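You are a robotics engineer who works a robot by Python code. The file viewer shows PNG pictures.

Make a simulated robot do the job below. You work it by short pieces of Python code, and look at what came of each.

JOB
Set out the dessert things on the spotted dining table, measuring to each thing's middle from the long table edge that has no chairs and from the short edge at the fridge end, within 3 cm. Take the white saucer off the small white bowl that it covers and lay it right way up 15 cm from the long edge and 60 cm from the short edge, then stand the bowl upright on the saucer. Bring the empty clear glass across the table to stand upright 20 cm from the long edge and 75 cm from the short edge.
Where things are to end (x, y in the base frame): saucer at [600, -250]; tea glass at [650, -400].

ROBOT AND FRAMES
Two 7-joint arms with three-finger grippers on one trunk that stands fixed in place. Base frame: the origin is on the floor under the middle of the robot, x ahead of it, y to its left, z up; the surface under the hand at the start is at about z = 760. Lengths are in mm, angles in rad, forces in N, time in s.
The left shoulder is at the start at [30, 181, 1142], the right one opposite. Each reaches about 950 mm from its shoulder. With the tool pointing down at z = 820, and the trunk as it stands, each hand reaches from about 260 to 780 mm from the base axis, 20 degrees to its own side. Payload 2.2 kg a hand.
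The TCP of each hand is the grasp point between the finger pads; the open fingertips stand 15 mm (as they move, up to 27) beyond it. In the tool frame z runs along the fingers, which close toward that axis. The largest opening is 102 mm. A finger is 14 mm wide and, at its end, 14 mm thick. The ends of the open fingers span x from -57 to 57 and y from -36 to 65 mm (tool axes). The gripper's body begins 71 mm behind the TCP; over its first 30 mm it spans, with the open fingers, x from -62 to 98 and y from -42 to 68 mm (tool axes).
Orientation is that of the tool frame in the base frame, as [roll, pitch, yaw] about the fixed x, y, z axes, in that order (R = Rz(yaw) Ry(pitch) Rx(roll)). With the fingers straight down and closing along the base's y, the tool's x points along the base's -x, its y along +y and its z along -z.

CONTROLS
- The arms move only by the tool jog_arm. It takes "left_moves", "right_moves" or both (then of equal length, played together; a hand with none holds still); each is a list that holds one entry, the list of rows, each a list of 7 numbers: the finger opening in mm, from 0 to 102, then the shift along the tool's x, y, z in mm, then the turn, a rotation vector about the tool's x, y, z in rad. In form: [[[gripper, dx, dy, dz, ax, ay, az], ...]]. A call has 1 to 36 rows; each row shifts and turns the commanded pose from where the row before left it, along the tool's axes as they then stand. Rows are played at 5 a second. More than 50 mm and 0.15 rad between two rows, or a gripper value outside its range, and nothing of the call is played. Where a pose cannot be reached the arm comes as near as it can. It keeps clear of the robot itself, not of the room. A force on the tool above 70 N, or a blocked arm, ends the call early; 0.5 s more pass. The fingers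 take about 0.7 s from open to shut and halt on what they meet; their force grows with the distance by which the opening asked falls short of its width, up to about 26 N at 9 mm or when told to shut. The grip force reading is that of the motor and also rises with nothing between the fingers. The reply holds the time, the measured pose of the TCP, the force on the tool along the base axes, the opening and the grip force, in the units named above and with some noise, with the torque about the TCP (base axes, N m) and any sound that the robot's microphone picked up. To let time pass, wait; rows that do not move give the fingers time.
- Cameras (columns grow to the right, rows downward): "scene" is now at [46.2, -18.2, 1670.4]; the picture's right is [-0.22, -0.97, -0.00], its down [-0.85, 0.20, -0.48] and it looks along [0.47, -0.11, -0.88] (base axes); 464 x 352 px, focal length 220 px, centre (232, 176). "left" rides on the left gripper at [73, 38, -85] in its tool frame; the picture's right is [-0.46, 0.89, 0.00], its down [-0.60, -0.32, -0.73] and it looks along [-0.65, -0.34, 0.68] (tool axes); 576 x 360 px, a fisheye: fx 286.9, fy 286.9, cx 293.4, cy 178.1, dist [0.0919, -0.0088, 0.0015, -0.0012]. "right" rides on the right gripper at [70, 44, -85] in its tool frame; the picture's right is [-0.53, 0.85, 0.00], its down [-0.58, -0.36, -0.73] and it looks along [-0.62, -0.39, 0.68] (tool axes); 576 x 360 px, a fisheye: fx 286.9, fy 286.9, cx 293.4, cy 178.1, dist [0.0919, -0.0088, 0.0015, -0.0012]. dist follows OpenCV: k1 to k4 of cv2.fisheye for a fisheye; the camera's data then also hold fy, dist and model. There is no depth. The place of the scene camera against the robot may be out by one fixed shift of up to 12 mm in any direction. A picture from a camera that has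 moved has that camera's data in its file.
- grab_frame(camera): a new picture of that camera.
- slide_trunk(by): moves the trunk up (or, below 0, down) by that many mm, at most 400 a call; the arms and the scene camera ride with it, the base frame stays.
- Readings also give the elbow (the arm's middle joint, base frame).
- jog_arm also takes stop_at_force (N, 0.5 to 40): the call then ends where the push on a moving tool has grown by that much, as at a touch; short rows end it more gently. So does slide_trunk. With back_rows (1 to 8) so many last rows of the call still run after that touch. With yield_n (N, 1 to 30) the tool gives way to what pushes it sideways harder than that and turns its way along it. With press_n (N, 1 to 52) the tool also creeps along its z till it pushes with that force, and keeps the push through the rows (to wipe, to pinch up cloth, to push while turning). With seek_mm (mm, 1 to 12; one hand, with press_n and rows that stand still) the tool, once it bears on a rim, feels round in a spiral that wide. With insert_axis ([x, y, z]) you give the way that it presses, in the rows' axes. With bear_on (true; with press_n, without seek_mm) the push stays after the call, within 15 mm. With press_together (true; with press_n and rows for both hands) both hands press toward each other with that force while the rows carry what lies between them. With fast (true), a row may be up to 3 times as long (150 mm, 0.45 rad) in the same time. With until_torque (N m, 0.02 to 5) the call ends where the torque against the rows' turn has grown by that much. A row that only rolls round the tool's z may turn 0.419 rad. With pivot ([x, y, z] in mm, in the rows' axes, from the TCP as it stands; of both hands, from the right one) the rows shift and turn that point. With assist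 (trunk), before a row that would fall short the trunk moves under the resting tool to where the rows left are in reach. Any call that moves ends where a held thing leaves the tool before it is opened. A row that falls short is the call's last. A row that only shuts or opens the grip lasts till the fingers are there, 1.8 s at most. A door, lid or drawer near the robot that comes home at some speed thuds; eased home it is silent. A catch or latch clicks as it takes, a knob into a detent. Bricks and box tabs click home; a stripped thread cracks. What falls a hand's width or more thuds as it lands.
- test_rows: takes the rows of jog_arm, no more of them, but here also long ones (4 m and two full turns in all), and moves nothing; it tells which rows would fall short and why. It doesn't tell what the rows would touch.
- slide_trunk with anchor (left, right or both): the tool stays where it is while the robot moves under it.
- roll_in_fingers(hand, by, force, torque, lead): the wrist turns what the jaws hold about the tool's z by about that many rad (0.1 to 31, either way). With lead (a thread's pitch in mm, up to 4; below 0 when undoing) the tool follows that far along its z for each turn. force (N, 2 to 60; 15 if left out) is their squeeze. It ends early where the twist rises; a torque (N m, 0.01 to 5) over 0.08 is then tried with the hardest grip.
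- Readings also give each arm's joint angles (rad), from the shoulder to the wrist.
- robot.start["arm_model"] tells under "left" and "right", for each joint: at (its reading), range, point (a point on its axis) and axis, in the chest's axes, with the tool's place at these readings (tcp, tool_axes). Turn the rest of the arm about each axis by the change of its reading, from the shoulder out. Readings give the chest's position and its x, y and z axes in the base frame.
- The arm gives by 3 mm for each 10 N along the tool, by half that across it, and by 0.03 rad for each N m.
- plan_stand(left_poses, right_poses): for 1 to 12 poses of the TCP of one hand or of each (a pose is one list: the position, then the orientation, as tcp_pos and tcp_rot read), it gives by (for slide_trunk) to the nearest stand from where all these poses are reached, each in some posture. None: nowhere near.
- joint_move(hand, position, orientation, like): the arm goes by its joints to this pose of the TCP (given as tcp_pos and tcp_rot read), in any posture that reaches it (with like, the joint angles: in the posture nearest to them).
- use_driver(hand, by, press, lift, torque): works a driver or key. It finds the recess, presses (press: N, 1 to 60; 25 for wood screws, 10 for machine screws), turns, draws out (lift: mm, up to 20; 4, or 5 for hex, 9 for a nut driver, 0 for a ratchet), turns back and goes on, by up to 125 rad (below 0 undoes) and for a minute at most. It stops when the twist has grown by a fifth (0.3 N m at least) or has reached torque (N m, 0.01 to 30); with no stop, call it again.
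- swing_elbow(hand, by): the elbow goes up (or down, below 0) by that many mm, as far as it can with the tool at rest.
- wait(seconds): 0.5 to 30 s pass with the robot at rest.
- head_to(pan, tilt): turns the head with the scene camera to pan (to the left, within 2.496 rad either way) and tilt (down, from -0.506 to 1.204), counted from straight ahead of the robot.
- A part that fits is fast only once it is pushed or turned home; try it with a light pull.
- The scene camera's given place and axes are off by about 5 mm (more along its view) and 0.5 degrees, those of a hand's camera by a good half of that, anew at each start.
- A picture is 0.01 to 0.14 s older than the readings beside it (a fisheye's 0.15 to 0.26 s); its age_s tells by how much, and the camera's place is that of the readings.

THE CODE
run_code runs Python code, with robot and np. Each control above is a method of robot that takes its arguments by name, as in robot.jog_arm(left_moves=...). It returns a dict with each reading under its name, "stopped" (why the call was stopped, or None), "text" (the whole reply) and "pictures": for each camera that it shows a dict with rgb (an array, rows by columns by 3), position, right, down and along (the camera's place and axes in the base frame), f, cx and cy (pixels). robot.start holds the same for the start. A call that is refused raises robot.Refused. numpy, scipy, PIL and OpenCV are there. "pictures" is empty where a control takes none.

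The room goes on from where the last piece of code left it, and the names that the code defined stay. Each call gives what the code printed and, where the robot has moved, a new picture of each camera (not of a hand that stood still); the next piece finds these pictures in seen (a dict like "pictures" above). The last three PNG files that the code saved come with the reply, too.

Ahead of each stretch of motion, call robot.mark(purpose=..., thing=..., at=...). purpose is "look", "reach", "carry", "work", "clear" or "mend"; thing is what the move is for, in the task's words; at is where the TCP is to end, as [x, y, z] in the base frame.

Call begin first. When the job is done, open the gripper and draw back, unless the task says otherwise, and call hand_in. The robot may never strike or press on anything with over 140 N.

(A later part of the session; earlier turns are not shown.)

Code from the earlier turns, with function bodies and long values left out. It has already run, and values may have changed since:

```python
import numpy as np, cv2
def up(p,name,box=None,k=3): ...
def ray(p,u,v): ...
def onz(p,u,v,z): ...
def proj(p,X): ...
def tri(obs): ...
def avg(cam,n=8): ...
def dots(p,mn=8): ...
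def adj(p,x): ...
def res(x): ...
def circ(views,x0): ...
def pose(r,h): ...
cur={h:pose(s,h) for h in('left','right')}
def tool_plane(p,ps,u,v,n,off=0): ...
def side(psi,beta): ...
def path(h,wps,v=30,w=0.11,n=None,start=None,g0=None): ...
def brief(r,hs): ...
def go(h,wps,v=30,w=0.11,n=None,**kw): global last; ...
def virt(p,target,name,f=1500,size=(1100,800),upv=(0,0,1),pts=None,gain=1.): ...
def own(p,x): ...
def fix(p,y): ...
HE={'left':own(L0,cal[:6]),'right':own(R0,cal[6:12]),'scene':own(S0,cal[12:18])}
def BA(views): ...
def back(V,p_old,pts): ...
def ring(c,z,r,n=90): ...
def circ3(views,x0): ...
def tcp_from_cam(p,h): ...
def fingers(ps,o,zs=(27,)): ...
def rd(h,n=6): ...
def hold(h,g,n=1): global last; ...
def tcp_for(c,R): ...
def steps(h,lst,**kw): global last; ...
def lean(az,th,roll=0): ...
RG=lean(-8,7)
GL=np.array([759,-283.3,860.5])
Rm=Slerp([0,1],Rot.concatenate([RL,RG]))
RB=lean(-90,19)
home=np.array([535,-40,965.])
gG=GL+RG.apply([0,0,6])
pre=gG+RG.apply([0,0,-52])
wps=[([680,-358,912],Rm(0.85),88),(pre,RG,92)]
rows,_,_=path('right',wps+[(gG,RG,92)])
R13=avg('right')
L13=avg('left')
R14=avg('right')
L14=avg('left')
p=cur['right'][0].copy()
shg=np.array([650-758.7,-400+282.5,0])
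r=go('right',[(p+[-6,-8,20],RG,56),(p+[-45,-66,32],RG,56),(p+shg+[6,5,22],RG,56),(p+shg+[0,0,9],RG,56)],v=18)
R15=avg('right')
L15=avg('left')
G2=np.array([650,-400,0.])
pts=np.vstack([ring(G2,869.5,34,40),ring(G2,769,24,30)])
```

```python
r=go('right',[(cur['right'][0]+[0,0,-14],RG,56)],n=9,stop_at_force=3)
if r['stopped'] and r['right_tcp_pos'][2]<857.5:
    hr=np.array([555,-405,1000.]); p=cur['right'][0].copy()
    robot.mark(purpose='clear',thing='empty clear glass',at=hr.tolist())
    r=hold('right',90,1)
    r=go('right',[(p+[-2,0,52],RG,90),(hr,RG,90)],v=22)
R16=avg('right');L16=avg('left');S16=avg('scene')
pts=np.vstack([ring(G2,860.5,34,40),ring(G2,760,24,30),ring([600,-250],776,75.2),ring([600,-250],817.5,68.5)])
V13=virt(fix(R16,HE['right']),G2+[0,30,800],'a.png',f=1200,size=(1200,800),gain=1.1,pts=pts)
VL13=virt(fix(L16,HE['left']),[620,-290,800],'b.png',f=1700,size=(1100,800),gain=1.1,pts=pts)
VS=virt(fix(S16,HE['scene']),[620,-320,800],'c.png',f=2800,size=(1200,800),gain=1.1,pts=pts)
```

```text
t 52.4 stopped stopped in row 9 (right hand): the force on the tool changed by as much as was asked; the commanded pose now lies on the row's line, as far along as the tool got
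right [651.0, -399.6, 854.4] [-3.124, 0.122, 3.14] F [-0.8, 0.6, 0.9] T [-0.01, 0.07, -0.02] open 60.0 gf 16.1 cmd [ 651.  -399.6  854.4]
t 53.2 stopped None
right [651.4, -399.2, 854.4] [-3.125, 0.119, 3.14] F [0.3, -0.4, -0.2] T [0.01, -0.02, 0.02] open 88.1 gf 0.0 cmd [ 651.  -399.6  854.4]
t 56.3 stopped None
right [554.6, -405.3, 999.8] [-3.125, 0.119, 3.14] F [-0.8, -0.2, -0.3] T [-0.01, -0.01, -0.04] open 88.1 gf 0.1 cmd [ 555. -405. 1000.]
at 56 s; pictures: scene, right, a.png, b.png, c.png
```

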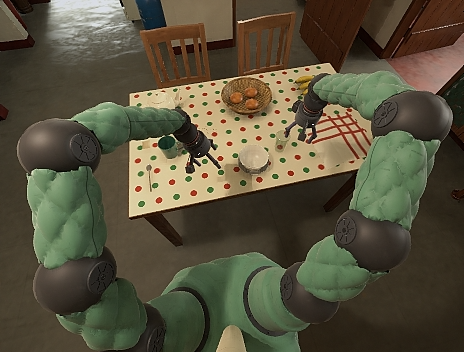

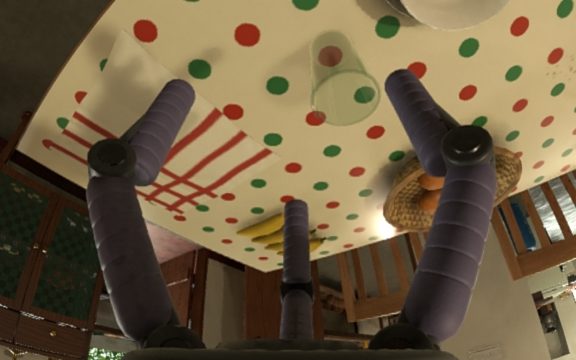

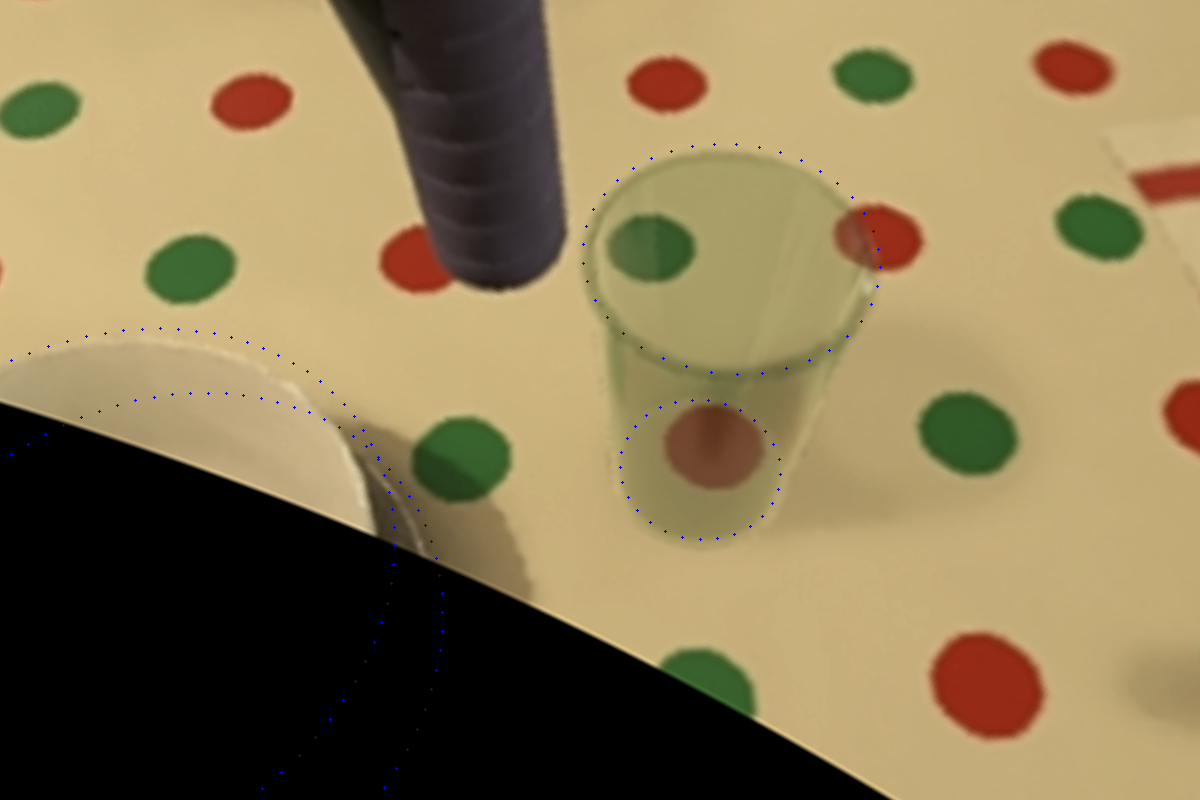

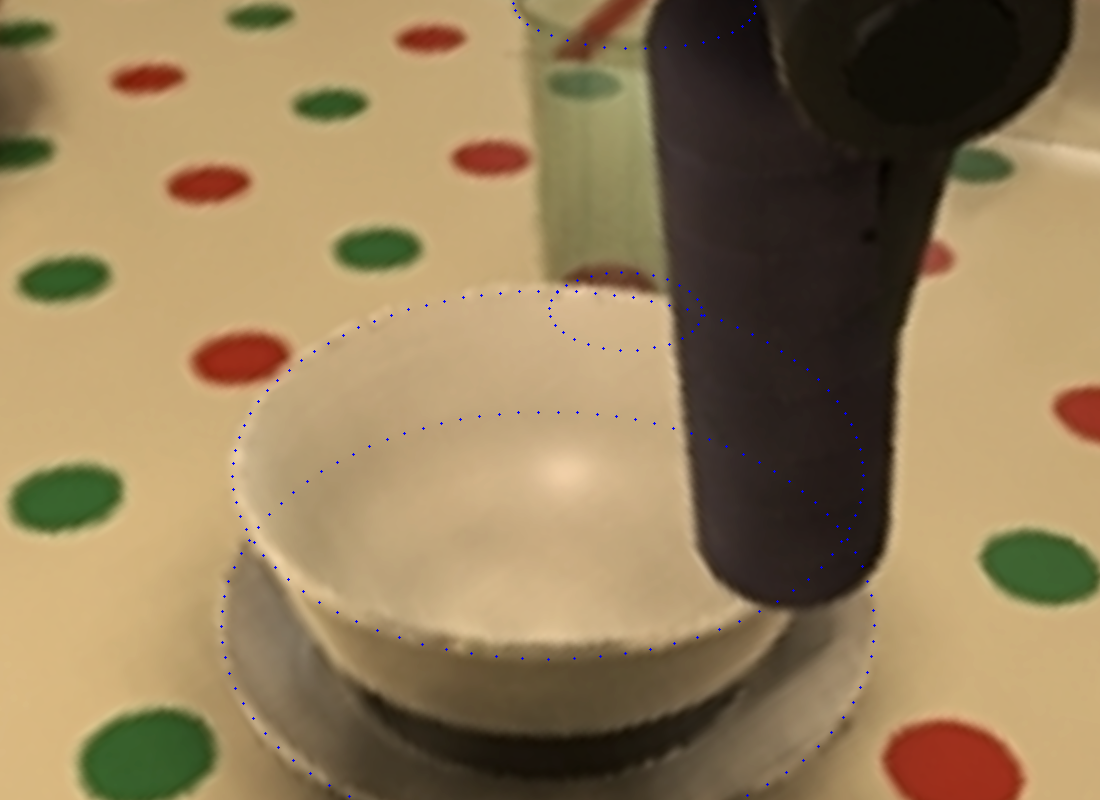

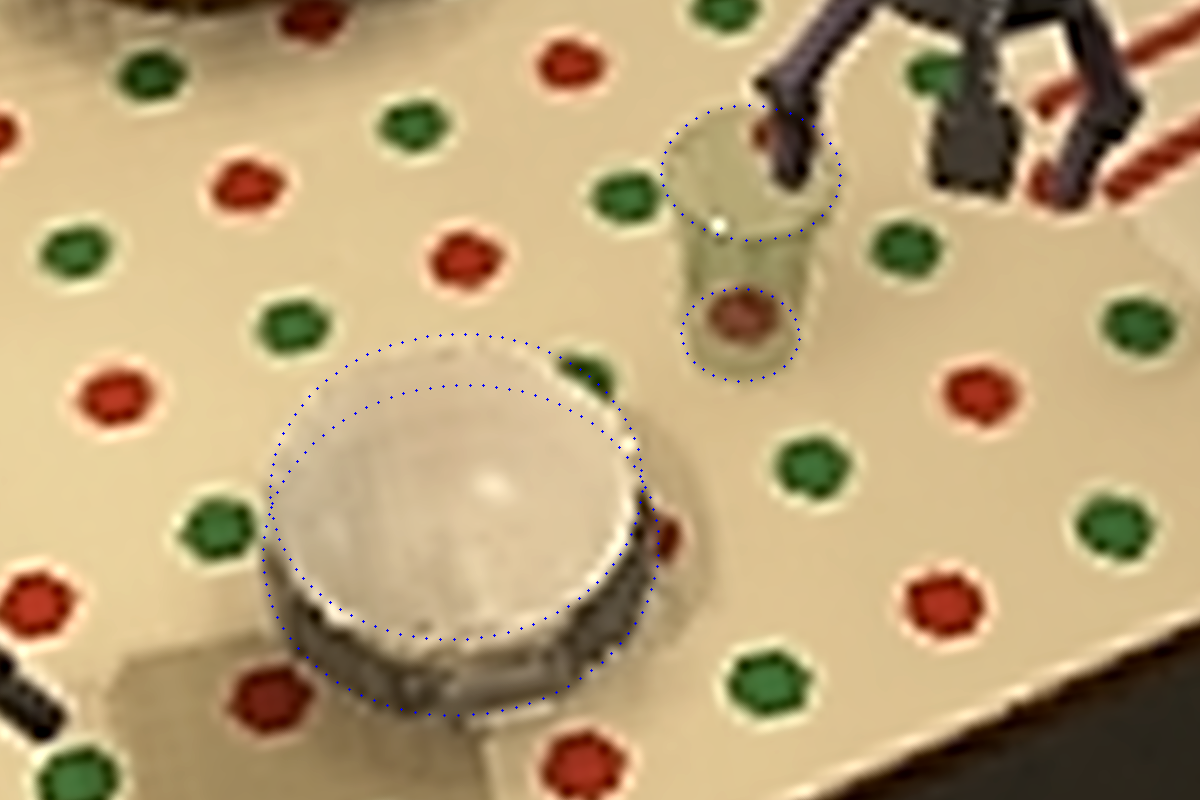

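Request:
hand_in()

```text
Handed in.
```

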